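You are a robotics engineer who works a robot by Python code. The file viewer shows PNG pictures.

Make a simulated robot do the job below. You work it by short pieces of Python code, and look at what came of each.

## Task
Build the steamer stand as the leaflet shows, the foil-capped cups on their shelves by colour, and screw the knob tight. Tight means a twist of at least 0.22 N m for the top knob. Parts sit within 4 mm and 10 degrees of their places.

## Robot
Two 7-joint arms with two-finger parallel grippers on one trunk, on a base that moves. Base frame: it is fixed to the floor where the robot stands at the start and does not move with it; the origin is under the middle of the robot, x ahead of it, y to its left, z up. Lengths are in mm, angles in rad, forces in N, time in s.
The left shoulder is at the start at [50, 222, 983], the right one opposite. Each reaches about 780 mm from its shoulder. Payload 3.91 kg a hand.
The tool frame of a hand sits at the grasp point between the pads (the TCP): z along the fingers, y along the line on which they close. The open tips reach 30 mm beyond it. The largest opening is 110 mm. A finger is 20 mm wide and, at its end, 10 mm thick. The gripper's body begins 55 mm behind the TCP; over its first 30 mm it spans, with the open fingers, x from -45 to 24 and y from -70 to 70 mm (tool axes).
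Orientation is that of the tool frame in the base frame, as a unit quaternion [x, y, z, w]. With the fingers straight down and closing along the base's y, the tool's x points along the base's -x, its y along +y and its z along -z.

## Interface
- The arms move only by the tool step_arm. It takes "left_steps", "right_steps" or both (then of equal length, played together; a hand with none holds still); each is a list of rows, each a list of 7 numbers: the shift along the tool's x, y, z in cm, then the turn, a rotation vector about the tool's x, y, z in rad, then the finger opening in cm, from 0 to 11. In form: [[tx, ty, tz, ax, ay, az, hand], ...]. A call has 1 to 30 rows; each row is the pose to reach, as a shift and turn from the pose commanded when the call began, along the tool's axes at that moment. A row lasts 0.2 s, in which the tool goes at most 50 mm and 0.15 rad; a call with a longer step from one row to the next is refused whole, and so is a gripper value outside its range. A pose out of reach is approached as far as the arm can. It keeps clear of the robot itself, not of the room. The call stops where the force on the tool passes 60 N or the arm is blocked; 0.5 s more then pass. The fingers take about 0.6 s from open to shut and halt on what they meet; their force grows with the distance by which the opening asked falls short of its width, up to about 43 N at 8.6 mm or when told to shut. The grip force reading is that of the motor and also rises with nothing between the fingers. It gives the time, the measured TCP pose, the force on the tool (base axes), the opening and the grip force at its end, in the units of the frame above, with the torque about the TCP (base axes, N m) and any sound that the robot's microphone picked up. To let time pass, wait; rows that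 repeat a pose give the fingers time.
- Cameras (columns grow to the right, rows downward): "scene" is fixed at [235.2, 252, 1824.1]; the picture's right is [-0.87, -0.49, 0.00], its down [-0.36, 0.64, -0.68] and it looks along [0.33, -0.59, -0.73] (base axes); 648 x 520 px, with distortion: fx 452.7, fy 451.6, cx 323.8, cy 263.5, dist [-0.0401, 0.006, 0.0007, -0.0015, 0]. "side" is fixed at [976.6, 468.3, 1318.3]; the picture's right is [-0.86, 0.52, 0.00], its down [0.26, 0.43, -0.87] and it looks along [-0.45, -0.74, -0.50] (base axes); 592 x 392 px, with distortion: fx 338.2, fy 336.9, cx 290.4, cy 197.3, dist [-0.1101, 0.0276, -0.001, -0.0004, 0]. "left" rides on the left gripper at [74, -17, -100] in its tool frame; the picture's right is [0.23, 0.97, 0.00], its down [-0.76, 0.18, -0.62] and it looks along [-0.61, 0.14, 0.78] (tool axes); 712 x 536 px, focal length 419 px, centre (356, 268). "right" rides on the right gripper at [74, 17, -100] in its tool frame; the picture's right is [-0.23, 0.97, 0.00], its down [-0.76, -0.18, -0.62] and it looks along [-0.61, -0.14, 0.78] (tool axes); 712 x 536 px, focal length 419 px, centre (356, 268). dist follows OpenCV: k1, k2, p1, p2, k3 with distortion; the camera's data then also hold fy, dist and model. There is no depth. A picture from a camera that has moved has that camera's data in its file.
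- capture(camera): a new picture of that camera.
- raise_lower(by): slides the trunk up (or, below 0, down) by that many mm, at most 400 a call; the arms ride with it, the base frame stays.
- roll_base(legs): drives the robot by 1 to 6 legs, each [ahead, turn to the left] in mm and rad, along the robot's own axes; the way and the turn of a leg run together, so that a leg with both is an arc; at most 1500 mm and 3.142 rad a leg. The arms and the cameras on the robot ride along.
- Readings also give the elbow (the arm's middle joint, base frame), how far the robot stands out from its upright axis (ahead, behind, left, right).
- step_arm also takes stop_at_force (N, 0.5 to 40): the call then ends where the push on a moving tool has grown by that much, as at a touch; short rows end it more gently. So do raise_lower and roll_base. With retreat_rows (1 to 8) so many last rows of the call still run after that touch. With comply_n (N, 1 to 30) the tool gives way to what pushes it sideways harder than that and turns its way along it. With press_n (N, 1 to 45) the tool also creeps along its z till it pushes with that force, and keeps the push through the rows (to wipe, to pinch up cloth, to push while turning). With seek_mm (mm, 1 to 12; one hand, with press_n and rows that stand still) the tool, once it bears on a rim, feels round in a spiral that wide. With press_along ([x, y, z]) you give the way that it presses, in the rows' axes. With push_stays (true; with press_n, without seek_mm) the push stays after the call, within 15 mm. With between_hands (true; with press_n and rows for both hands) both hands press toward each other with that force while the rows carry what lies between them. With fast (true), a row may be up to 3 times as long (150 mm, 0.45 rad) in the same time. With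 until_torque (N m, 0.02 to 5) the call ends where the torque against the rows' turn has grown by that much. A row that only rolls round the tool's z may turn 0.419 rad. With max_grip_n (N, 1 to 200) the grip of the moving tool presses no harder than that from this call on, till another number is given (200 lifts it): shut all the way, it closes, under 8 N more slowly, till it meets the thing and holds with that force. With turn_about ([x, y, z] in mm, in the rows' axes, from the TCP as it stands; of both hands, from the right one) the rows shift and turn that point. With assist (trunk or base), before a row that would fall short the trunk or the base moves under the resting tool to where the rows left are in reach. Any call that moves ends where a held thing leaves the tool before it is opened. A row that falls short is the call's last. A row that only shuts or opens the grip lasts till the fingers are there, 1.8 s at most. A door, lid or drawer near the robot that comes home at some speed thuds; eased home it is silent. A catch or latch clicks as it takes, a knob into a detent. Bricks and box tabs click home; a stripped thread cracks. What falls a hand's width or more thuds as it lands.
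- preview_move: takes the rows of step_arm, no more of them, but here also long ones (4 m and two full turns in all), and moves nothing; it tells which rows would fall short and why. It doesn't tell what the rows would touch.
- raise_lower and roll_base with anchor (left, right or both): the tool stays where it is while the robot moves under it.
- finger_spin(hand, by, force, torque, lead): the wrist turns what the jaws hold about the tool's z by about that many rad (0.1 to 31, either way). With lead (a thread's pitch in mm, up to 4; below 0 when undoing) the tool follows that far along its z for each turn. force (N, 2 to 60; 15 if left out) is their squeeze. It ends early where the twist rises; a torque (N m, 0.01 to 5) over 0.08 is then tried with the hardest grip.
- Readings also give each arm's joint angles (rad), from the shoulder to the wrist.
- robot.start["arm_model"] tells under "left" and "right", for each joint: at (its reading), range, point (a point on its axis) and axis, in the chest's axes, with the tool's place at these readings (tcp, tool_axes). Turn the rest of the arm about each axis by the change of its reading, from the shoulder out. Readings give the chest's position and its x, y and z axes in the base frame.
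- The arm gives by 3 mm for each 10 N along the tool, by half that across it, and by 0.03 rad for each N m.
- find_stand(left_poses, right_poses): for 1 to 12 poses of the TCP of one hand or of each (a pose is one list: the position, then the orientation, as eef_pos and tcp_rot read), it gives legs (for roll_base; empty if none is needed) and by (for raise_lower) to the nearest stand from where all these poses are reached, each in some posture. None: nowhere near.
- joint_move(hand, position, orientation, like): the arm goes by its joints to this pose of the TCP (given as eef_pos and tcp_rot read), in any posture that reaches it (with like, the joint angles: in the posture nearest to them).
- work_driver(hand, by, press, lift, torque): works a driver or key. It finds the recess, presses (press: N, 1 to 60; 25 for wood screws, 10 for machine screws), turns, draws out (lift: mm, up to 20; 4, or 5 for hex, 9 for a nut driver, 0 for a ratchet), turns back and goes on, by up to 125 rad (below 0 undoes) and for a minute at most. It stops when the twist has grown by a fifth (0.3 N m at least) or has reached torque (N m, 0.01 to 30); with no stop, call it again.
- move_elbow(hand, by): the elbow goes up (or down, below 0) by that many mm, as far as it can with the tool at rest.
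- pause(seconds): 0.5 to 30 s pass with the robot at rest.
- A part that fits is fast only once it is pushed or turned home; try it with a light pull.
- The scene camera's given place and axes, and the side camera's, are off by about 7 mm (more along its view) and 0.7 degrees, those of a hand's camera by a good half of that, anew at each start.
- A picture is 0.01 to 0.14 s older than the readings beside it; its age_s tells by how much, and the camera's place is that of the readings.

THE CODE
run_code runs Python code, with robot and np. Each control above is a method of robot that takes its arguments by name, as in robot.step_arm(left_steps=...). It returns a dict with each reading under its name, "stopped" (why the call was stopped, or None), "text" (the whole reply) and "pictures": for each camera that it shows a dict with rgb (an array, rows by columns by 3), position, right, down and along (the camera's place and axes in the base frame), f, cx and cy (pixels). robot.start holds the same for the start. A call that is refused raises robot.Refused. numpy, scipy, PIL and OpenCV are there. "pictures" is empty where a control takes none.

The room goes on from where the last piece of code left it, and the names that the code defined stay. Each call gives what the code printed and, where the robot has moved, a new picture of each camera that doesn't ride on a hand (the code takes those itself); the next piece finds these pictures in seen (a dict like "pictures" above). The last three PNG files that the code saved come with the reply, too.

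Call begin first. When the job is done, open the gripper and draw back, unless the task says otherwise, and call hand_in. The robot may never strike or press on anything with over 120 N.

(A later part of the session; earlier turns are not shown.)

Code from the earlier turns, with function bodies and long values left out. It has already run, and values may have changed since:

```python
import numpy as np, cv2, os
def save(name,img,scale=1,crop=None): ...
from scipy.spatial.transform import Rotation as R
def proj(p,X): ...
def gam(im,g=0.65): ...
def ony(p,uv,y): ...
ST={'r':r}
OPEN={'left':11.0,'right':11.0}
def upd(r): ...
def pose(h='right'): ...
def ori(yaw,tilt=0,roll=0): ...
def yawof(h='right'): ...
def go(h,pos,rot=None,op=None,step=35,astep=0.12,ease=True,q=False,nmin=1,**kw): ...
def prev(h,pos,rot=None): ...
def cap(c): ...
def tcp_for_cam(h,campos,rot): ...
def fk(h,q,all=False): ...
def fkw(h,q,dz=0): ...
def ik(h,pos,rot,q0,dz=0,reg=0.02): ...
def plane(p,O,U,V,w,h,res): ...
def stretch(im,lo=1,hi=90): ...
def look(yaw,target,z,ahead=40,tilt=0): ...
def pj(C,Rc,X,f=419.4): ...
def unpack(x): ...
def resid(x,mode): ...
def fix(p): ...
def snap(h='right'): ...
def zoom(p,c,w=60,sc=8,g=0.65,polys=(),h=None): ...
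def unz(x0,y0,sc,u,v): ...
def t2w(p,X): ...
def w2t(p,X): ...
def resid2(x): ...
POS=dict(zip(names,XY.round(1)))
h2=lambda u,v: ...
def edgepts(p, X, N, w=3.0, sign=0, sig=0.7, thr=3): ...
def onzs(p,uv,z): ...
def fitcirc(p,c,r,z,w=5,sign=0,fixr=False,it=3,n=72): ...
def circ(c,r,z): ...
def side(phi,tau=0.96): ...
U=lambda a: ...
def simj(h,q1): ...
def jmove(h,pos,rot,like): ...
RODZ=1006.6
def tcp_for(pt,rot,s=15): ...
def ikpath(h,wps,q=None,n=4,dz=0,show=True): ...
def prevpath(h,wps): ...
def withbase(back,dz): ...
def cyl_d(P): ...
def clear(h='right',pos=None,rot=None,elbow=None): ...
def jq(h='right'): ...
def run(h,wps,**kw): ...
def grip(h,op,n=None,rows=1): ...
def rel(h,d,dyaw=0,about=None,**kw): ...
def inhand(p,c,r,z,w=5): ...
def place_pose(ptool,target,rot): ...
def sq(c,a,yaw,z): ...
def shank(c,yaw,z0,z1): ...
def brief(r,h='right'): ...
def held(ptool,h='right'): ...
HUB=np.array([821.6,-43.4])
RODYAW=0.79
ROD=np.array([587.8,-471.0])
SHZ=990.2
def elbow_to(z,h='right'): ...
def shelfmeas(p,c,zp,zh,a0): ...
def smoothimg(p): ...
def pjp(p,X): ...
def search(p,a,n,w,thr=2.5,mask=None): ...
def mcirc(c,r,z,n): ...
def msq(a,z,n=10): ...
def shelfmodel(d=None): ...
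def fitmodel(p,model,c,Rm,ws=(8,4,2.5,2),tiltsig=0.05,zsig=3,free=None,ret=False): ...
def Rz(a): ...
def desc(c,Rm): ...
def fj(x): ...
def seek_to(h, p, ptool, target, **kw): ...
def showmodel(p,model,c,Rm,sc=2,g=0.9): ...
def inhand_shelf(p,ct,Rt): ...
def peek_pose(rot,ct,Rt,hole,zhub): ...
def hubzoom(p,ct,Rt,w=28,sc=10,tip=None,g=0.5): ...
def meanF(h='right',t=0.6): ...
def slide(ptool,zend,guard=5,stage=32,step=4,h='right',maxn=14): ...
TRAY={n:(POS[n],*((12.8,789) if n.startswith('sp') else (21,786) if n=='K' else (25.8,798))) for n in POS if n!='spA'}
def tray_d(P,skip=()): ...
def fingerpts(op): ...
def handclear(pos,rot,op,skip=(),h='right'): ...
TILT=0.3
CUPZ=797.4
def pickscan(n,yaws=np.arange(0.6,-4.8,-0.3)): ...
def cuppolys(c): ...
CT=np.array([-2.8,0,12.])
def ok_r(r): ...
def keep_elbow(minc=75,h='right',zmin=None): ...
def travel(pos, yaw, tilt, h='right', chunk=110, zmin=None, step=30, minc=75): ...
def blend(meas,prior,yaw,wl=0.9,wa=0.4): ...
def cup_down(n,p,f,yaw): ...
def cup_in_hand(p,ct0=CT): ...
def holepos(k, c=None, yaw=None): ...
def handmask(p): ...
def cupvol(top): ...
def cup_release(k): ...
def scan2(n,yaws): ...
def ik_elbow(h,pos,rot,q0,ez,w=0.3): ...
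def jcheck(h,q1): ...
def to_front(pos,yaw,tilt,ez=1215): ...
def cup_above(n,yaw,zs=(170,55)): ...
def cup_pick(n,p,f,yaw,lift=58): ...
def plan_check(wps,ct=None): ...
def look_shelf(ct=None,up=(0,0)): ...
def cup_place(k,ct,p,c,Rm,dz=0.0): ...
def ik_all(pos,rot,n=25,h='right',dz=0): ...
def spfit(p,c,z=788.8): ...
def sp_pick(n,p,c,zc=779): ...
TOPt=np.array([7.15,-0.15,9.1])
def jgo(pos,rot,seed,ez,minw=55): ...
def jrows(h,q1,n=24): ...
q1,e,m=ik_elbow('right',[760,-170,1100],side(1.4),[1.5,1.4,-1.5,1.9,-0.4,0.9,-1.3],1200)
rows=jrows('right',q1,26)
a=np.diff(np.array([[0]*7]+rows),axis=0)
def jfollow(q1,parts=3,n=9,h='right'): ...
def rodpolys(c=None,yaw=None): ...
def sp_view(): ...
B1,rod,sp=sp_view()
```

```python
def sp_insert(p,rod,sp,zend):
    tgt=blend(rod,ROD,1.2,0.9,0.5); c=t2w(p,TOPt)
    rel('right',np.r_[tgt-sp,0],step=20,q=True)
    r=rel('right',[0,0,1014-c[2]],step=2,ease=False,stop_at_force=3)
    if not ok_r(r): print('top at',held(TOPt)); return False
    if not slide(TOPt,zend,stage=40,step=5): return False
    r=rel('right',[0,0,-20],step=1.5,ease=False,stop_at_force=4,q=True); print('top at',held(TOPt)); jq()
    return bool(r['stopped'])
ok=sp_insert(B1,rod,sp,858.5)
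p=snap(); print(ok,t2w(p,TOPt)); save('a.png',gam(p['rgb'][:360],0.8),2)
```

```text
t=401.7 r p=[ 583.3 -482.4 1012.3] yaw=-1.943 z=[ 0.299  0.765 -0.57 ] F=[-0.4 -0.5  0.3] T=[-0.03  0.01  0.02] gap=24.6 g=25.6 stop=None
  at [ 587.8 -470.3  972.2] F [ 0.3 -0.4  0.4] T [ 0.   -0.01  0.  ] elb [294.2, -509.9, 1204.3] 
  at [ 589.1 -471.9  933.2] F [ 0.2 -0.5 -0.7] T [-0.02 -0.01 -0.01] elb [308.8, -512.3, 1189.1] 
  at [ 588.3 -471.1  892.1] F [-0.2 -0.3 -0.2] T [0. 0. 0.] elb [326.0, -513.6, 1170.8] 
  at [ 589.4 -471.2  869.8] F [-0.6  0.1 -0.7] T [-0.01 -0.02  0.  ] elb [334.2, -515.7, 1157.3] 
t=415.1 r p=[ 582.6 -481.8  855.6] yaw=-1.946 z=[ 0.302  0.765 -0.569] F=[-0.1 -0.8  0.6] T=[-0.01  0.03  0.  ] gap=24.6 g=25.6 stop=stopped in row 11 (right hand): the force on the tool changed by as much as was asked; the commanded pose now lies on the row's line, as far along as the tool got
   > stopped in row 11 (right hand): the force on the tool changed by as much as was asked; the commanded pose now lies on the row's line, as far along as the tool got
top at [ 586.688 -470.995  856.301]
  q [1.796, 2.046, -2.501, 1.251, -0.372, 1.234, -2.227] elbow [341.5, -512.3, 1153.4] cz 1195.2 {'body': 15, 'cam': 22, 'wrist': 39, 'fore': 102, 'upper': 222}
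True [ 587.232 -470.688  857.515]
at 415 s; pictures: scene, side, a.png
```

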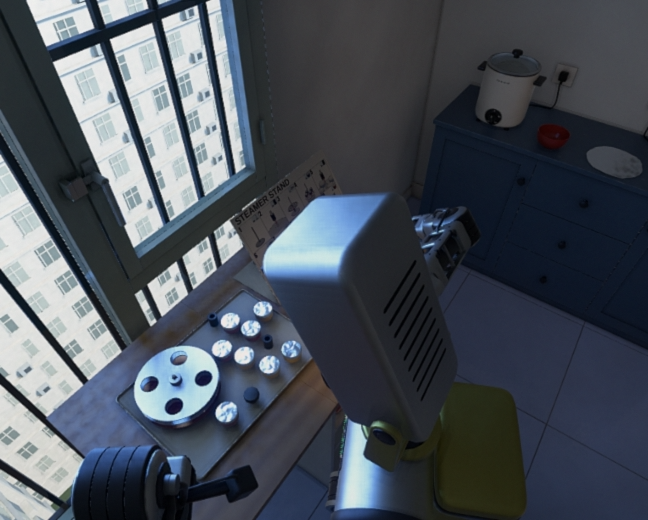

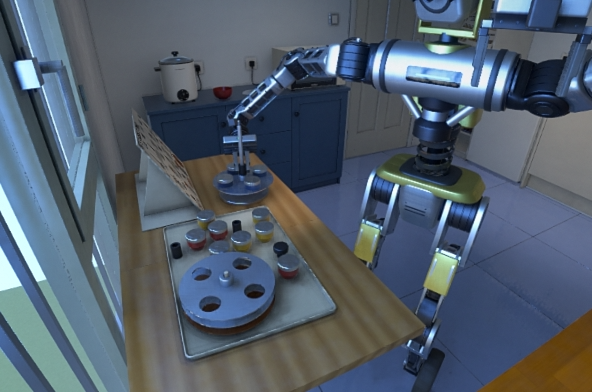

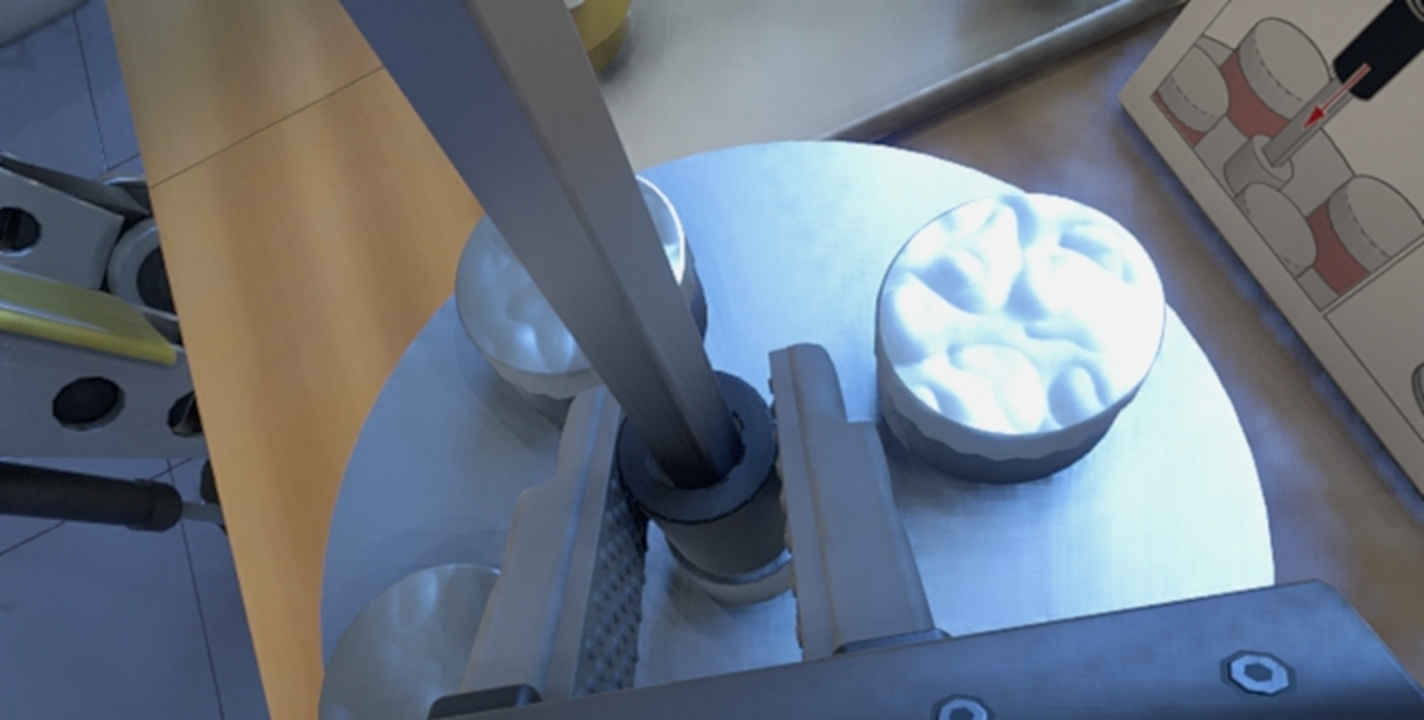

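```python
def side_release(phi,op=3.7):
    grip('right',op)
    r=rel('right',[0,0,18]-8*U(phi),step=6,ease=False,stop_at_force=4,q=True); assert ok_r(r)
    r=rel('right',[0,0,25]-35*U(phi),step=15,q=True); assert ok_r(r)
    p=snap()
    r=rel('right',[0,0,1095-pose()[0][2]],op=5.0,q=True); jq(); assert ok_r(r)
    return p
def to_stack(phi,zhub):
    g=tcp_for(np.r_[HUB,zhub],side(phi),20)
    assert run('right',[([680,-340,1100],side(1.3))])
    q=ST['r']['right_joint angles']
    assert run('right',[([750,-200,1085],side(1.5))]); keep_elbow(100,zmin=1190)
    assert run('right',[([800,-110,1040],side(phi))]); keep_elbow(100,zmin=1180)
    assert run('right',[(np.r_[g[:2],960]-10*U(phi),side(phi))]); keep_elbow(100)
    assert run('right',[(np.r_[g[:2],max(g[2]+55,885)]-15*U(phi),side(phi))])
    return snap()
p=side_release(1.2)
STAND=[(8,755,1007),(101,750,806),(92,760,834),(13,760,858)]
im=gam(p['rgb'][:360],0.8)
D1=to_stack(1.65,824)
c,Rm,n,m=fitmodel(D1,shelfmodel(),np.r_[HUB,824],Rz(1.425),ws=(12,8,4,2.5,2)); print(desc(c,Rm),n,m)
save('a.png',im); save('b.png',showmodel(D1,shelfmodel(),c,Rm))
```

```text
t=415.6 r p=[ 582.7 -481.8  855.6] yaw=-1.944 z=[ 0.3    0.765 -0.571] F=[-0.1  0.3  0.1] T=[-0.02  0.    0.01] gap=36.3 g=0.0 stop=None
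  q [1.267, 2.279, -1.553, 1.401, -0.396, 1.611, -1.813] elbow [280.5, -505.7, 1250.0] cz 1195.3 {'body': 143, 'cam': 199, 'wrist': 161, 'fore': 233, 'upper': 297}
t=422.4 r p=[ 679.1 -343.2 1102. ] yaw=-1.847 z=[ 0.224  0.79  -0.571] F=[ 0.6 -0.5  0.9] T=[0.   0.02 0.  ] gap=50.4 g=0.0 stop=None
  q [1.166, 2.046, -1.309, 1.82, -0.454, 1.147, -1.449] elbow [350.7, -515.3, 1248.7] cz 1195.3 {'body': 112, 'cam': 186, 'wrist': 123, 'fore': 160, 'upper': 265}
t=424.2 r p=[ 749.6 -197.6 1082.8] yaw=-1.644 z=[ 0.063  0.819 -0.57 ] F=[ 0.   0.1 -0.3] T=[0.04 0.   0.03] gap=50.4 g=0.0 stop=None
  q [1.1, 1.548, -1.103, 1.759, -0.723, 1.063, -1.18] elbow [486.0, -493.1, 1194.2] cz 1195.3 {'body': 198, 'cam': 267, 'wrist': 207, 'fore': 139, 'upper': 152}
t=425.8 r p=[ 798.6 -111.2 1038.2] yaw=-1.485 z=[-0.074  0.814 -0.576] F=[-0.5 -0.8 -0.6] T=[-0.03  0.01 -0.06] gap=50.4 g=0.0 stop=None
  q [1.173, 1.15, -1.182, 1.477, -0.857, 1.133, -1.213] elbow [569.6, -420.9, 1148.8] cz 1195.1 {'body': 275, 'cam': 343, 'wrist': 276, 'fore': 100, 'upper': 90}
   elbow up [569.6, -420.9, 1148.8] -> [575.9, -421.7, 1182.3] {'body': 275, 'cam': 343, 'wrist': 275, 'fore': 132, 'upper': 122}
t=428.6 r p=[824.1 -68.3 960.5] yaw=-1.494 z=[-0.062  0.818 -0.572] F=[0.3 0.8 0.2] T=[ 0.01  0.03 -0.02] gap=50.4 g=0.0 stop=None
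  q [1.285, 0.962, -1.574, 1.255, -0.642, 0.944, -1.477] elbow [605.5, -375.3, 1147.0] cz 1202.9 {'body': 281, 'cam': 357, 'wrist': 295, 'fore': 118, 'upper': 108}
t=430.1 r p=[825.  -75.6 890.4] yaw=-1.489 z=[-0.066  0.816 -0.574] F=[-0.2 -0.3  0.6] T=[0.03 0.02 0.02] gap=50.4 g=0.0 stop=None
  q [1.126, 0.881, -1.532, 1.098, -0.599, 0.939, -1.649] elbow [606.0, -362.0, 1112.9] cz 1202.9 {'body': 244, 'cam': 316, 'wrist': 251, 'fore': 99, 'upper': 89}
c=[821.61 -42.   824.26] yaw=1.4249 up=[ 0.    -0.004] 188 0.16162618743798735
at 430 s; pictures: scene, side, a.png, b.png
```

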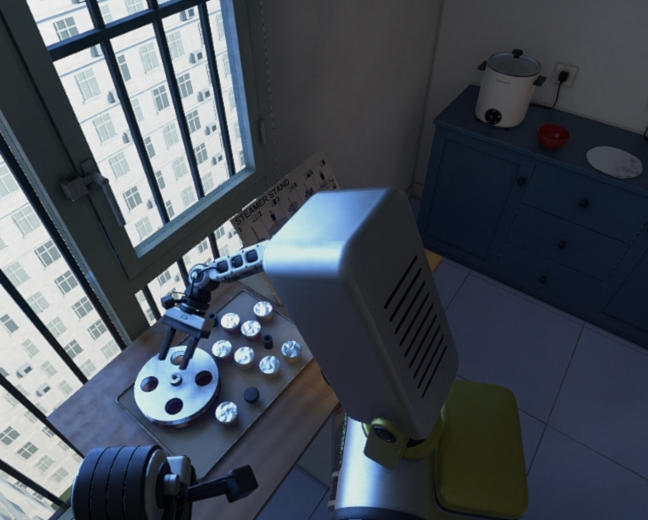

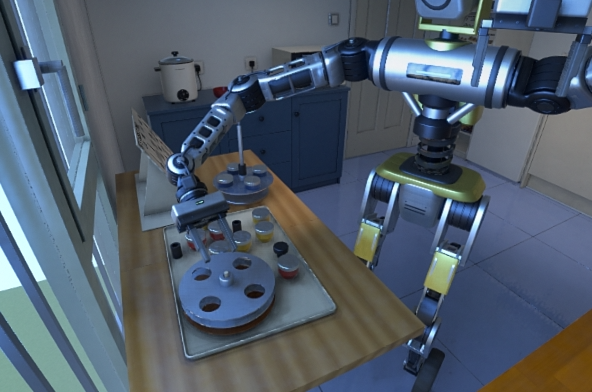

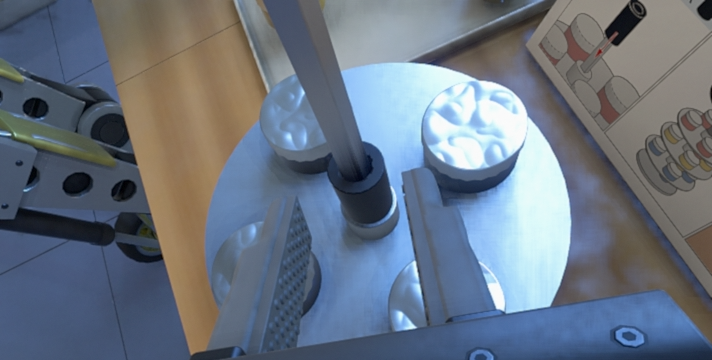

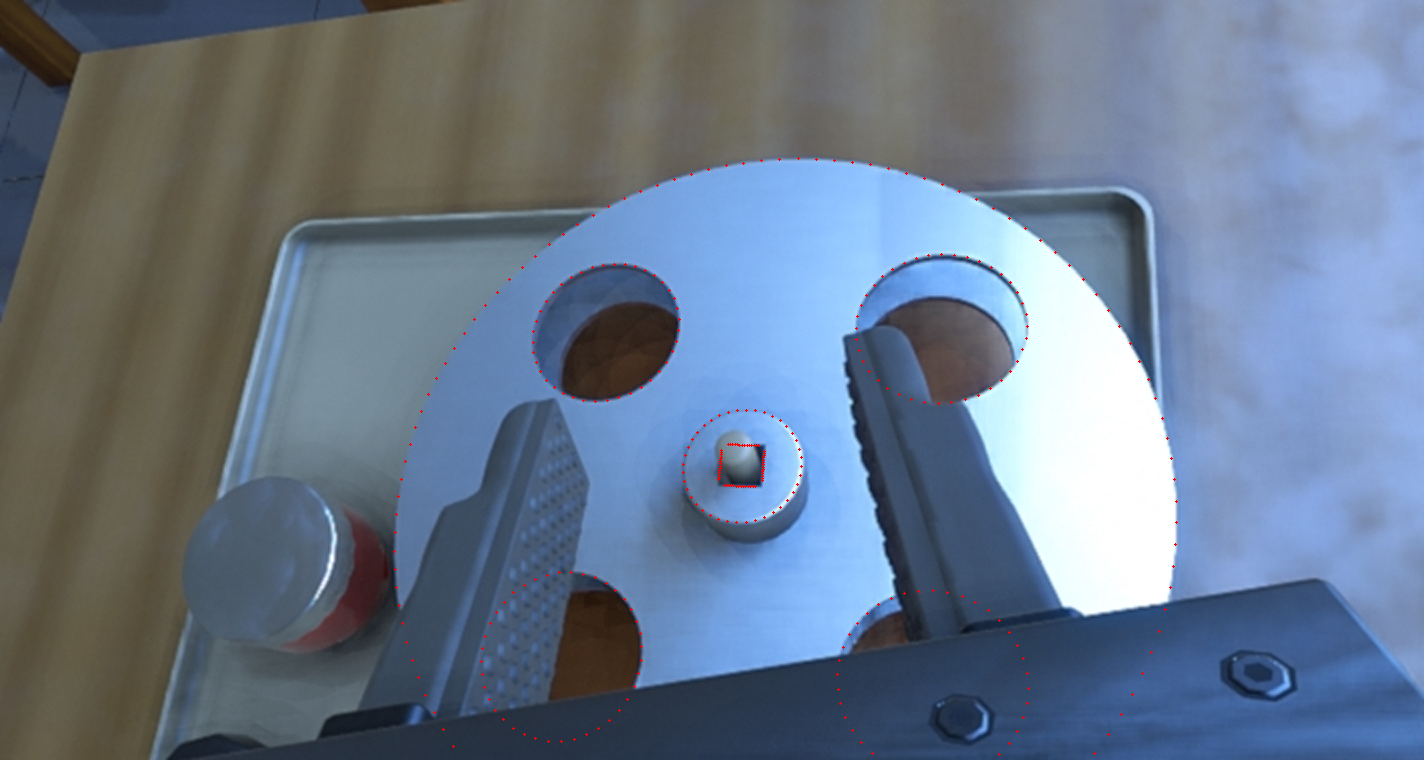

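```python
def nosq():
    P,T=shelfmodel(); return P[:320],T[:320]
def shelf_pick(p,c,Rm,model,lift):
    r=seek_to('right',p,[0,0,20],c+[0,0,15],op=4.2,step=15,q=True); assert ok_r(r)
    p=snap(); c,Rm,n,m=fitmodel(p,model,c,Rm); print(desc(c,Rm),n,round(m,2))
    r=seek_to('right',p,[0,0,20],c+[0,0,-1.4],step=3,ease=False,stop_at_force=3); jq(); assert ok_r(r)
    p=snap(); c,Rm,n,m=fitmodel(p,model,c,Rm); ct=w2t(p,c); print(desc(c,Rm),n,round(m,2),ct)
    if abs(ct[1])>0.3: rel('right',pose()[1].apply([0,ct[1],0]),q=True)
    r=grip('right',0,n=40,rows=2); assert 27<r['right_finger_gap']<31
    left=lift
    for i in range(8):
        if left<=0: break
        z0=pose()[0][2]; r=rel('right',[0,0,min(left,30)],step=3,ease=False,stop_at_force=8,q=True)
        left-=min(left,30) if not r['stopped'] else pose()[0][2]-z0
        F,T=meanF(); print('  lift F',F,T)
        assert 'out of reach' not in r['text']
        if np.hypot(*F[:2])>1.0: rel('right',np.r_[np.clip(F[:2]*0.2,-0.7,0.7),0],q=True)
    assert left<=0
    q=snap(); c2,Rm2,n,m=fitmodel(q,model,t2w(q,[ct[0]+0.6,0,ct[2]-0.8]),Rm); print('held',desc(c2,Rm2),n,round(m,2),w2t(q,c2))
    return q,w2t(q,c2),q['rot'].inv()*Rm2
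def shelf_carry():
    rel('right',[0,0,945-pose()[0][2]],step=20,q=True); keep_elbow(100)
    assert run('right',[([815,-80,1010],side(1.65))],step=25); keep_elbow(100,zmin=1185)
    assert run('right',[([780,-160,1090],side(1.5))],step=25); keep_elbow(100,zmin=1190)
    assert run('right',[([680,-340,1100],side(1.25))],step=25)
    if ST['r']['right_elbow'][2]<1200: elbow_to(1230)
D4,SHc,SHR=shelf_pick(D1,c,Rm,nosq(),36)
save('a.png',showmodel(D4,shelfmodel(),t2w(D4,SHc),D4['rot']*SHR))
```

```text
c=[822.85 -42.98 823.91] yaw=1.4264 up=[ 0.005 -0.006] 164 0.19
t=433.2 r p=[823.5 -56.6 834.5] yaw=-1.488 z=[-0.068  0.816 -0.574] F=[0.7 0.2 0.3] T=[0.   0.01 0.03] gap=42.2 g=0.0 stop=None
  q [1.031, 0.737, -1.534, 0.901, -0.538, 0.935, -1.787] elbow [612.0, -326.8, 1085.4] cz 1203.1 {'body': 241, 'cam': 306, 'wrist': 236, 'fore': 110, 'upper': 100}
c=[822.12 -42.53 824.56] yaw=1.4256 up=[ 0.004 -0.005] 174 0.2 [ 0.524  0.272 18.627]
t=434.0 r p=[823.5 -56.5 834.5] yaw=-1.491 z=[-0.065  0.816 -0.574] F=[ 0.3 -0.4  0.5] T=[-0.01 -0.02 -0.02] gap=28.9 g=42.5 stop=None
  lift F [ 0.5  0.  -2.7] [-0.04 -0.04  0.01]
  lift F [-0.2 -0.3 -2.6] [-0.02  0.02  0.02]
held c=[821.9  -41.99 860.9 ] yaw=1.4201 up=[-0.002 -0.003] 161 0.19 [ 0.561 -0.331 18.411]
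at 439 s; pictures: scene, side, a.png
```

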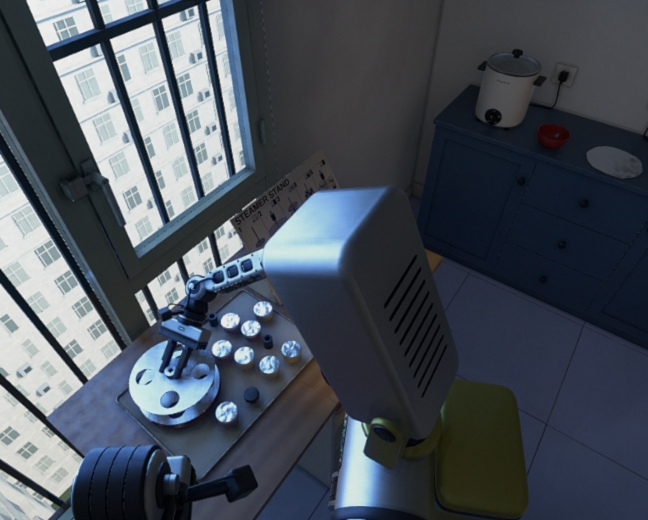

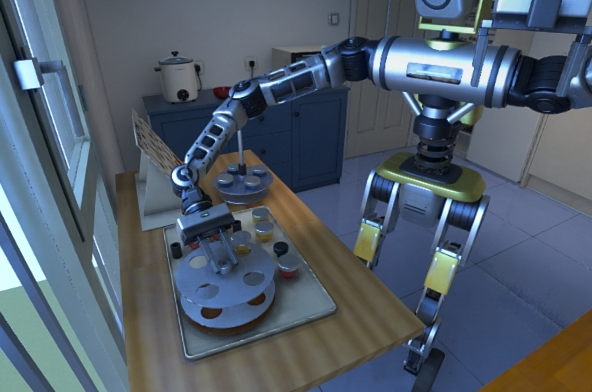

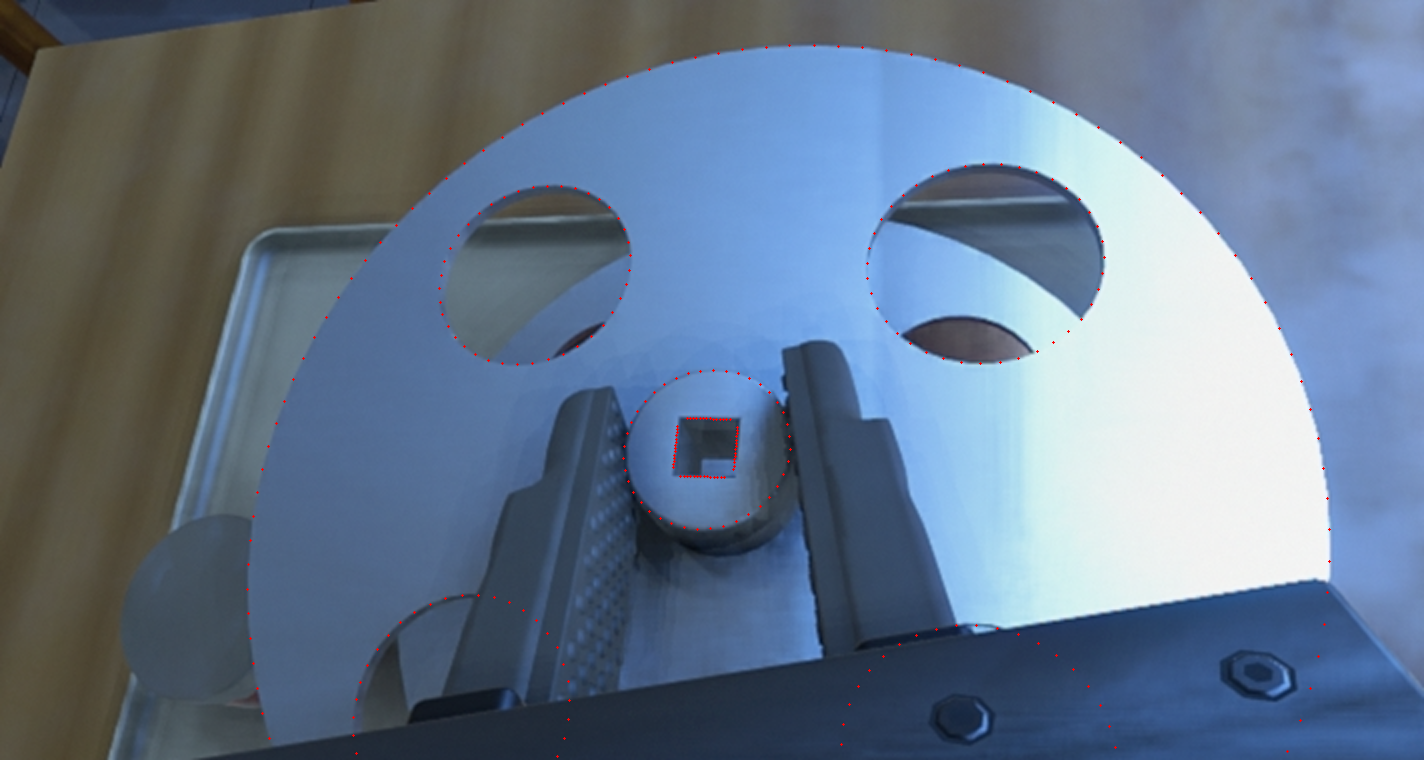

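```python
r=rel('right',[0,0,12],step=3,ease=False,stop_at_force=5,q=True); assert ok_r(r)
shelf_carry()
def shelf_peek():
    global SHc,SHR
    SHc,SHR=inhand_shelf(snap(),SHc,SHR)
    rotS=Rz(RODYAW)*SHR.inv(); pk,_=peek_pose(rotS,SHc,SHR,0,1041)
    assert run('right',[(pk+[0,0,40],rotS),(pk,rotS)],step=25)
    p=snap(); SHc,SHR=inhand_shelf(p,SHc,SHR)
    f=fitcirc(p,ROD,3.05,RODZ,w=6); print('rod',f)
    save('b.png',zoom(p,proj(p,np.r_[ROD,1000])[0],45,8,g=0.8,polys=rodpolys(f[0])))
    return p,f[0]
E1,rod=shelf_peek()
```

```text
t=442.7 r p=[ 815.5  -77.9 1011.7] yaw=-1.490 z=[-0.066  0.815 -0.575] F=[-0.2 -0.3 -2.6] T=[-0.06 -0.02 -0.01] gap=28.9 g=42.6 stop=None
  q [1.403, 1.049, -1.597, 1.377, -0.668, 0.974, -1.361] elbow [597.4, -395.1, 1172.4] cz 1202.6 {'body': 304, 'cam': 368, 'wrist': 297, 'fore': 131, 'upper': 121}
   elbow up [597.4, -395.1, 1172.4] -> [595.9, -396.5, 1189.3] {'body': 304, 'cam': 367, 'wrist': 296, 'fore': 146, 'upper': 136}
t=445.6 r p=[ 779.4 -159.  1089.4] yaw=-1.639 z=[ 0.054  0.813 -0.58 ] F=[-0.7  1.1 -1.8] T=[-0.04 -0.05  0.01] gap=28.9 g=42.9 stop=None
  q [1.696, 1.396, -1.728, 1.674, -0.71, 0.998, -1.15] elbow [523.7, -468.6, 1208.1] cz 1203.0 {'body': 244, 'cam': 312, 'wrist': 249, 'fore': 153, 'upper': 150}
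t=448.2 r p=[ 678.7 -340.2 1099.3] yaw=-1.899 z=[ 0.265  0.775 -0.574] F=[ 0.4  0.1 -2.1] T=[0.   0.03 0.01] gap=28.9 g=42.4 stop=None
  q [1.749, 2.046, -1.646, 1.862, -0.754, 1.236, -1.189] elbow [341.9, -514.0, 1177.9] cz 1202.4 {'body': 113, 'cam': 183, 'wrist': 120, 'fore': 148, 'upper': 235}
  q [1.749, 2.047, -1.648, 1.861, -0.754, 1.236, -1.19] elbow [341.9, -514.0, 1177.9] cz 1202.4 {'body': 111, 'cam': 181, 'wrist': 118, 'fore': 147, 'upper': 235}
  shelf c=[ 683.55 -328.19 1088.63] yaw=1.0140 up=[-0.002 -0.004] 209 0.21 tool [ 0.62 -0.05 18.5 ]
t=452.0 r p=[ 577.7 -563.  1089.6] yaw=-2.120 z=[ 0.431  0.699 -0.571] F=[ 0.2  0.4 -2. ] T=[-0.01  0.05 -0.03] gap=28.9 g=43.2 stop=None
  q [1.719, 2.258, -1.566, 1.265, -0.728, 1.698, -1.559] elbow [280.3, -507.5, 1178.2] cz 1202.8 {'body': 164, 'cam': 213, 'wrist': 181, 'fore': 240, 'upper': 274}
t=453.2 r p=[ 579.8 -564.4 1050.3] yaw=-2.120 z=[ 0.426  0.697 -0.577] F=[-0.7  0.7 -1.9] T=[-0.03  0.03 -0.03] gap=28.9 g=43.1 stop=None
  q [1.758, 2.257, -1.67, 1.251, -0.744, 1.658, -1.623] elbow [282.0, -505.1, 1163.4] cz 1196.3 {'body': 142, 'cam': 182, 'wrist': 159, 'fore': 220, 'upper': 267}
  shelf c=[ 587.69 -551.59 1041.47] yaw=0.7920 up=[0.001 0.001] 219 0.18 tool [ 0.65 -0.08 18.5 ]
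rod (array([ 587.954, -471.447]), np.float64(3.014729830816763), 53)
at 453 s; pictures: scene, side, b.png
```

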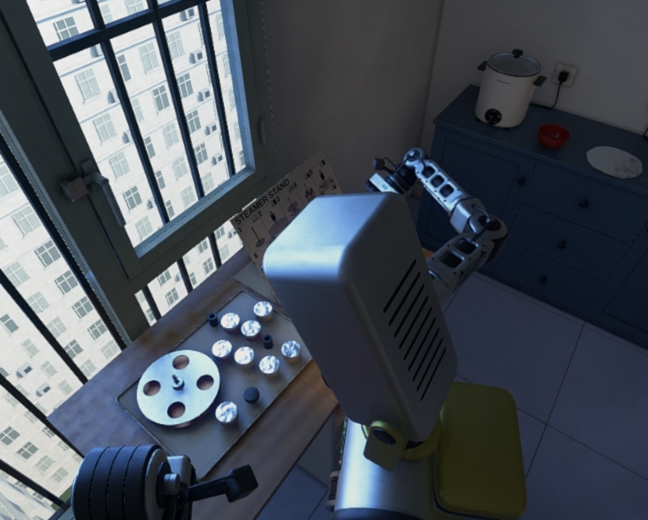

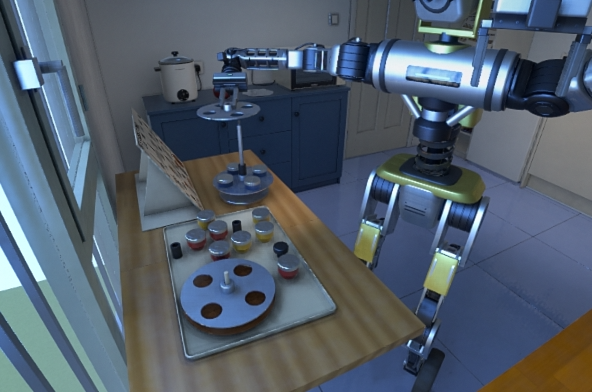

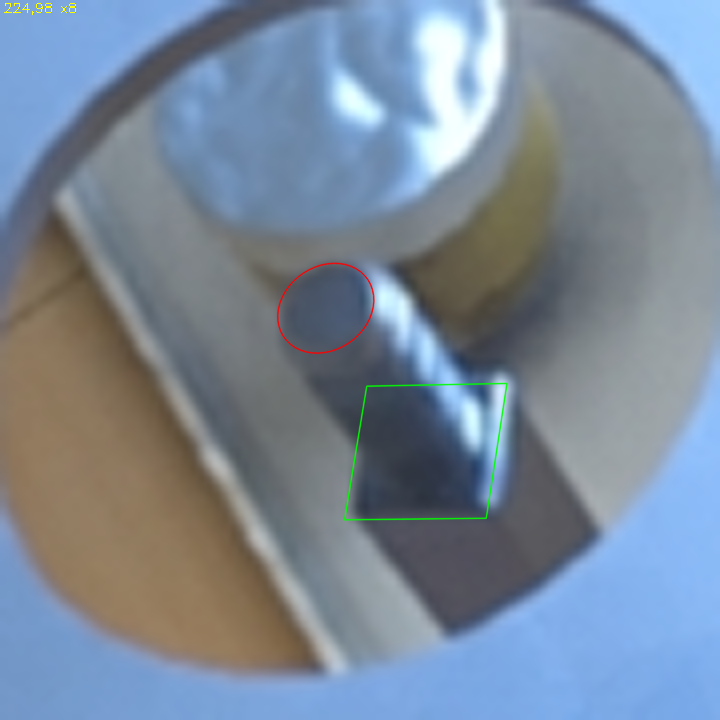

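```python
def shelf_insert(p,rod,zend):
    c=t2w(p,SHc); tgt=blend(rod,ROD,1.3,0.9,0.5)+pose()[1].apply([0,0.5,0])[:2]
    rel('right',np.r_[tgt-c[:2],0],step=15,q=True)
    r=rel('right',[0,0,1015-c[2]],step=2,ease=False,stop_at_force=3)
    a=snap(); print(t2w(a,SHc))
    if ok_r(r): r=rel('right',[0,0,-12],step=1,ease=False,stop_at_force=3)
    b=snap(); print(t2w(b,SHc)); save('a.png',np.hstack([hubzoom(x,SHc,SHR) for x in (a,b)]))
    if not ok_r(r): return False
    if not slide(SHc,zend): return False
    r=rel('right',[0,0,-20],step=1.5,ease=False,stop_at_force=5,q=True); print('top at',held(SHc)); jq()
    return bool(r['stopped'])
ok=shelf_insert(E1,rod,879.5)
p=snap(); print(ok,t2w(p,SHc)); save('b.png',showmodel(p,shelfmodel(),t2w(p,SHc),p['rot']*SHR))
```

```text
t=458.3 r p=[ 579.6 -482.3 1026.3] yaw=-2.120 z=[ 0.426  0.697 -0.577] F=[-0.5  0.5 -2.7] T=[-0.03  0.03 -0.04] gap=28.9 g=43.4 stop=None
[ 587.542 -470.092 1016.324]
t=461.0 r p=[ 580.6 -484.2 1018. ] yaw=-2.118 z=[ 0.425  0.697 -0.577] F=[ 2.1 -0.6 -2.5] T=[-0.07 -0.04 -0.02] gap=28.9 g=43.2 stop=stopped in row 11 (right hand): the force on the tool changed by as much as was asked; the commanded pose now lies on the row's line, as far along as the tool got
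   > stopped in row 11 (right hand): the force on the tool changed by as much as was asked; the commanded pose now lies on the row's line, as far along as the tool got
[ 587.796 -470.59  1007.876]
False [ 587.796 -470.59  1007.876]
at 461 s; pictures: scene, side, a.png, b.png
```

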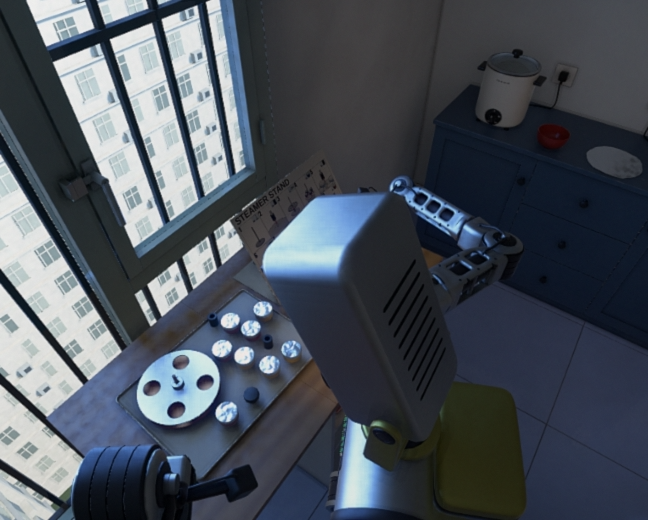

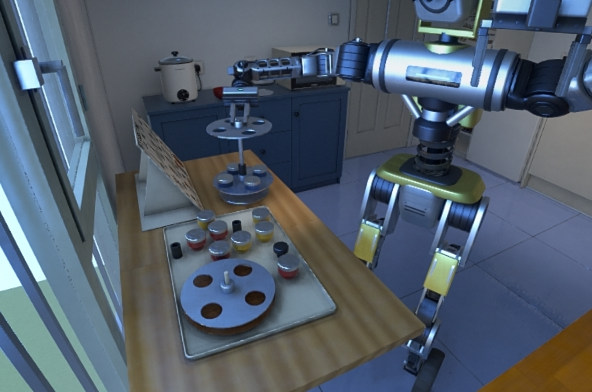

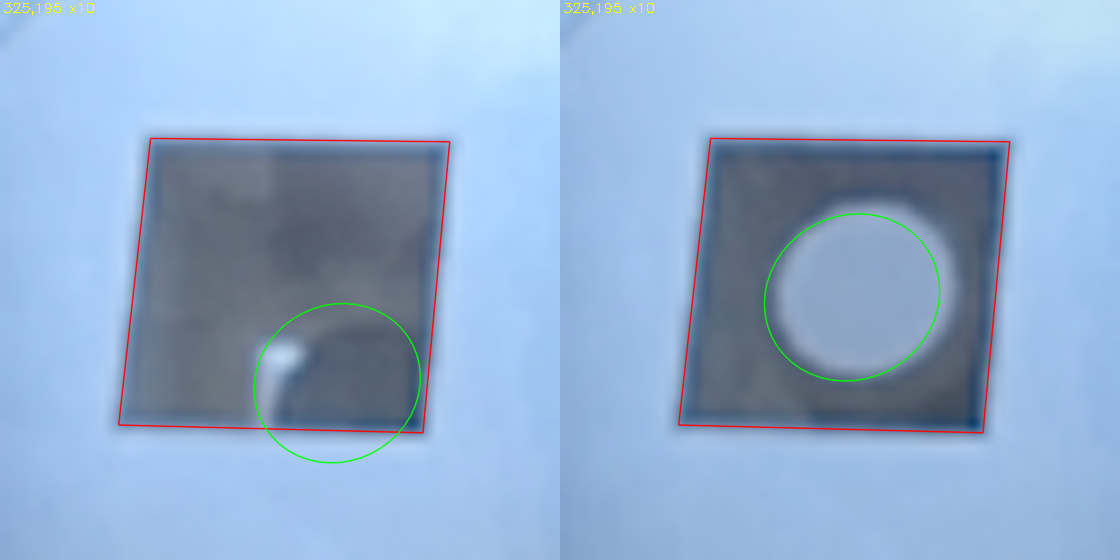

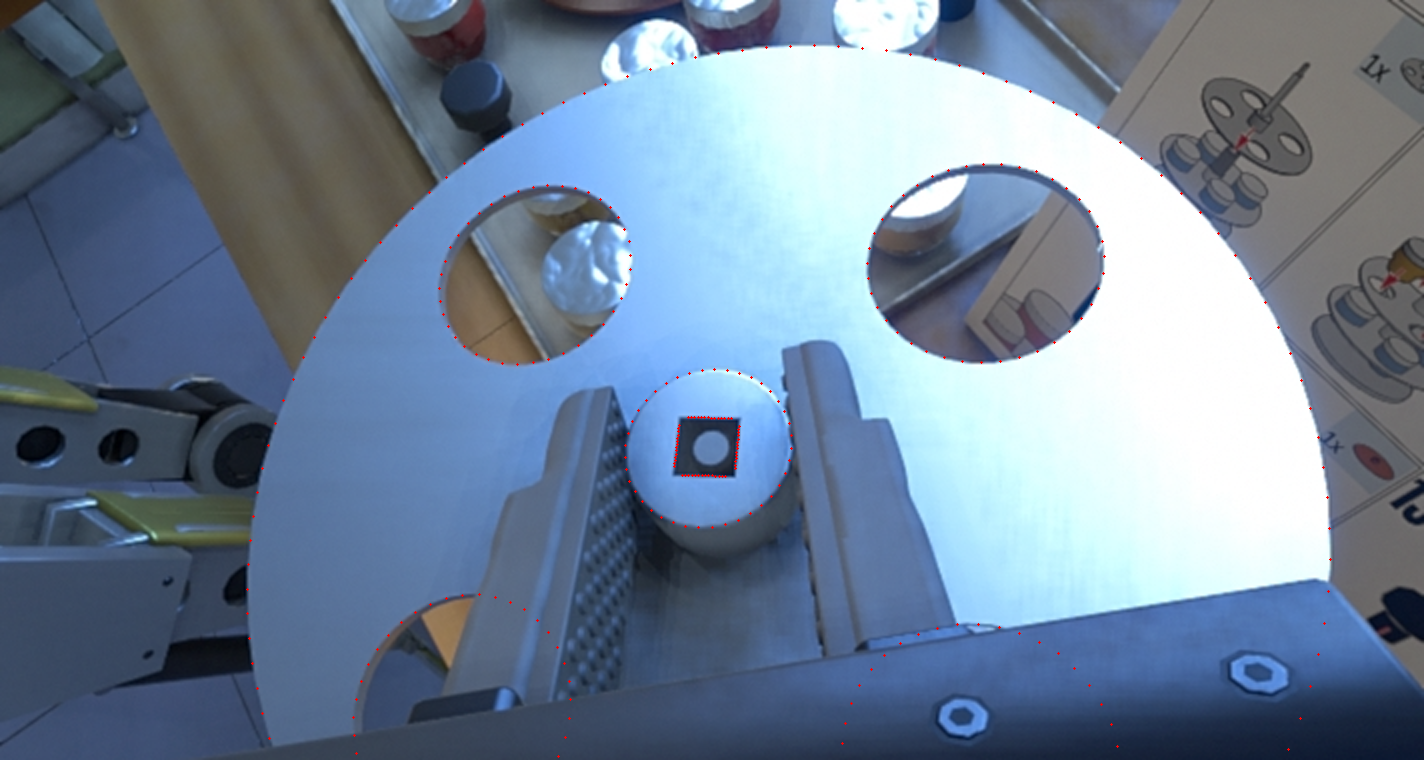

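```python
rel('right',[0.55,-0.2,0],q=True)
ok=slide(SHc,879.5)
if ok: r=rel('right',[0,0,-20],step=1.5,ease=False,stop_at_force=5,q=True); print('top at',held(SHc)); jq()
p=snap(); print(ok,t2w(p,SHc)); save('b.png',showmodel(p,shelfmodel(),t2w(p,SHc),p['rot']*SHR))
```

```text
t=463.7 r p=[ 580.3 -484.4  988.3] yaw=-2.116 z=[ 0.423  0.7   -0.576] F=[-1.6 -0.3 -2.2] T=[-0.03  0.    0.01] gap=28.9 g=43.1 stop=stopped in row 8 (right hand): the force on the tool changed by as much as was asked; the commanded pose now lies on the row's line, as far along as the tool got
   > stopped in row 8 (right hand): the force on the tool changed by as much as was asked; the commanded pose now lies on the row's line, as far along as the tool got
  at [ 588.4 -471.2  978.4] F [-2.2 -1.2 -3. ] T [-0.01  0.02  0.02] elb [242.9, -489.8, 1141.4] STOP
t=466.1 r p=[ 580.3 -483.5  978.3] yaw=-2.124 z=[ 0.43   0.696 -0.575] F=[ 1.  -2.7 -2.4] T=[-0.07  0.02  0.  ] gap=28.9 g=42.9 stop=stopped in row 4 (right hand): the force on the tool changed by as much as was asked; the commanded pose now lies on the row's line, as far along as the tool got
   > stopped in row 4 (right hand): the force on the tool changed by as much as was asked; the commanded pose now lies on the row's line, as far along as the tool got
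  at [ 588.3 -470.3  968.1] F [ 2.3 -4.6 -3.4] T [-0.06  0.01 -0.01] elb [242.7, -488.0, 1136.7] STOP
  at [ 588.3 -469.7  938.1] F [-2.5 -1.2 -2.7] T [-0.08  0.06  0.03] elb [249.3, -487.3, 1128.0] 
  at [ 587.2 -469.9  905.7] F [ 1.5  1.9 -2.1] T [ 0.03 -0.05  0.  ] elb [253.8, -490.0, 1113.0] 
  at [ 587.3 -470.7  888.2] F [-0.4 -0.1 -3.3] T [-0.04  0.01  0.02] elb [260.4, -489.1, 1107.1] 
t=478.0 r p=[ 579.4 -483.3  888.8] yaw=-2.121 z=[ 0.425  0.694 -0.581] F=[ 0.4 -0.4  0. ] T=[0.02 0.   0.02] gap=28.9 g=42.9 stop=stopped in row 10 (right hand): the force on the tool changed by as much as was asked; the commanded pose now lies on the row's line, as far along as the tool got
   > stopped in row 10 (right hand): the force on the tool changed by as much as was asked; the commanded pose now lies on the row's line, as far along as the tool got
top at [ 587.39  -470.096  878.572]
  q [1.984, 2.372, -2.203, 1.454, -0.833, 1.271, -1.796] elbow [265.1, -489.1, 1103.3] cz 1196.0 {'body': 37, 'cam': 23, 'wrist': 52, 'fore': 113, 'upper': 260}
True [ 587.759 -470.559  878.964]
at 478 s; pictures: scene, side, b.png
```

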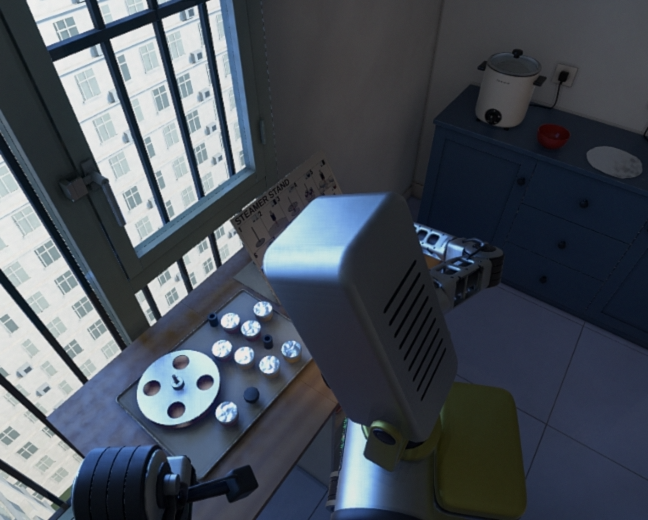

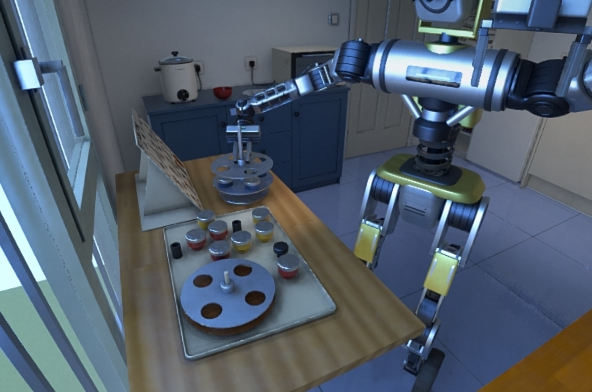

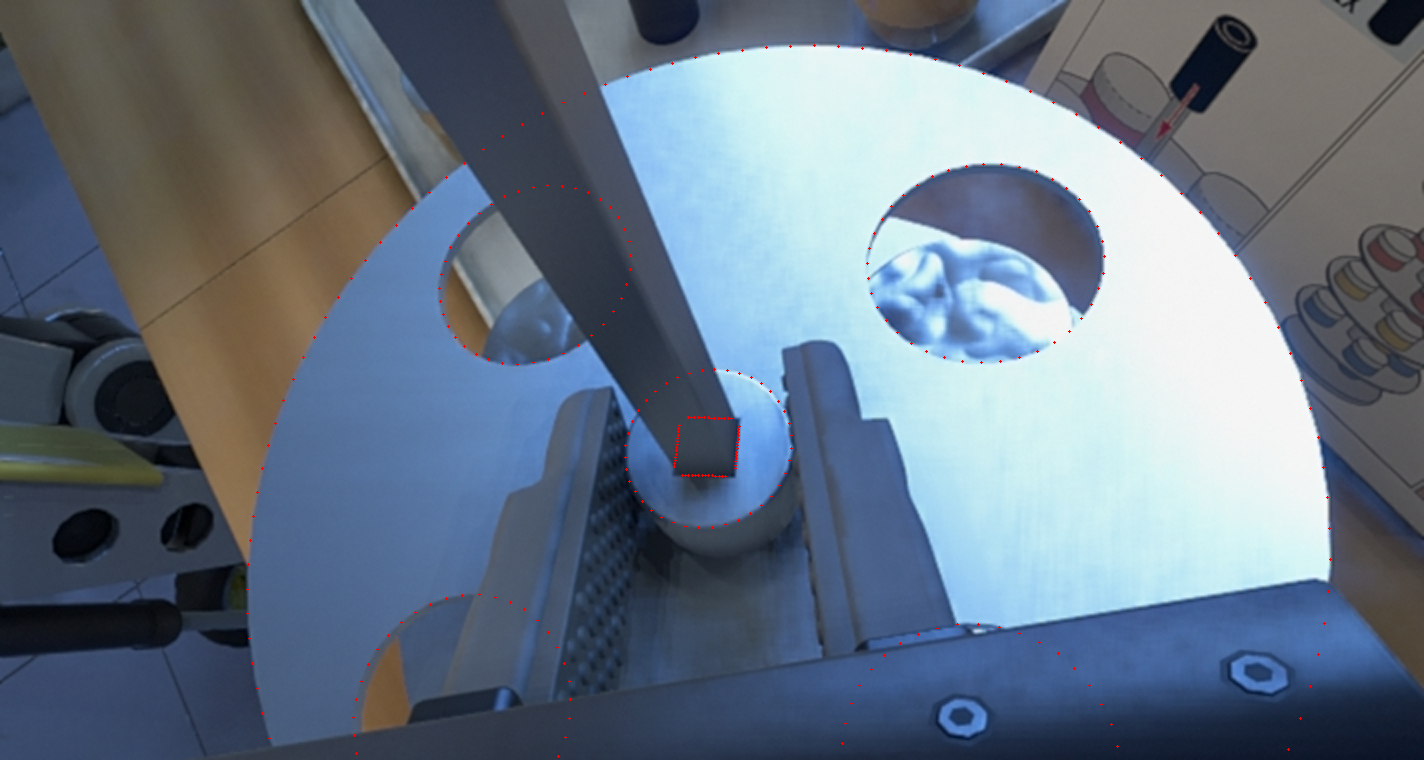

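```python
p=side_release(1.015,4.2)
c,Rm,n,m=fitmodel(p,nosq(),np.r_[ROD,879.5],Rz(0.79)); print(desc(c,Rm),n,m)
SHELF={'c':np.array([587.7,-471.2,879.6]),'yaw':0.791}; FILLED=[]
STAND=[(8,755,1007),(101,750,863),(15,760,881)]
TRAY['stack']=(HUB,102,786); TRAY['peg']=(HUB,15,840)
def scan3(n):
    out=[]
    for yaw in np.arange(0.3,-4.0,-0.15):
        rot=ori(yaw,TILT); tp=place_pose(CT,np.r_[POS[n],CUPZ],rot); hc=handclear(tp,rot,61,(n,))
        lf=min(handclear(tp+[0,0,z],rot,61,(n,))[2] for z in (0,40,80,120))
        if hc[0][0]>6: out.append(f'{yaw:.2f}:{hc[0][0]:.0f}/{hc[1]:.0f}/{lf}/{hc[3]}')
    print(n,' '.join(out))
for n in ['Y1','Y2','Y3','Y4']: scan3(n)
```

```text
t=478.6 r p=[ 580.5 -483.   889. ] yaw=-2.121 z=[ 0.425  0.694 -0.581] F=[-0.1  0.2 -0.5] T=[ 0.   -0.03 -0.01] gap=41.7 g=0.0 stop=None
  q [1.59, 2.412, -1.518, 1.548, -0.637, 1.581, -1.496] elbow [238.8, -493.7, 1191.9] cz 1192.9 {'body': 147, 'cam': 202, 'wrist': 164, 'fore': 237, 'upper': 297}
c=[ 587.78 -472.1   880.12] yaw=0.7903 up=[-0.001 -0.004] 173 0.1898166135331655
Y1 0.30:8/72/140/24 -1.05:6/56/164/53 -1.20:13/56/158/62 -1.35:19/56/153/72 -1.50:18/56/148/81 -1.65:17/56/145/87 -1.80:15/56/142/88 -1.95:16/56/140/85 -2.10:19/56/139/77 -2.25:25/56/139/67 -2.40:22/56/137/57 -2.55:17/56/136/49 -2.70:10/56/131/43
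Y2 -2.25:12/56/179/136 -2.40:19/56/178/127 -2.55:19/56/177/119 -2.70:13/56/174/113 -2.85:8/56/168/109
Y3 0.30:11/56/158/124 0.15:12/56/157/124 0.00:15/56/157/126 -0.15:18/56/159/131 -0.30:19/56/163/137 -0.45:14/56/168/141 -0.60:8/56/172/139 -2.25:10/50/160/183 -2.40:13/56/158/172 -2.55:11/56/157/163 -2.70:11/56/158/155 -2.85:10/56/157/148 -3.00:9/56/152/143 -3.15:10/56/146/140 -3.30:14/56/142/138 -3.45:17/56/142/139 -3.60:12/56/129/141
Y4 -0.60:8/56/23/42 -0.75:15/56/27/49 -0.90:18/56/33/52 -1.05:20/56/38/52 -1.20:23/56/42/50 -1.35:28/56/47/51 -1.50:34/56/50/55 -1.65:31/56/43/60 -1.80:26/56/33/67 -1.95:21/56/23/76 -2.10:16/56/15/85 -2.25:9/56/13/95 -3.60:7/57/-13/52 -3.75:11/61/-21/50 -3.90:17/65/-19/51
at 483 s; pictures: scene, side
```

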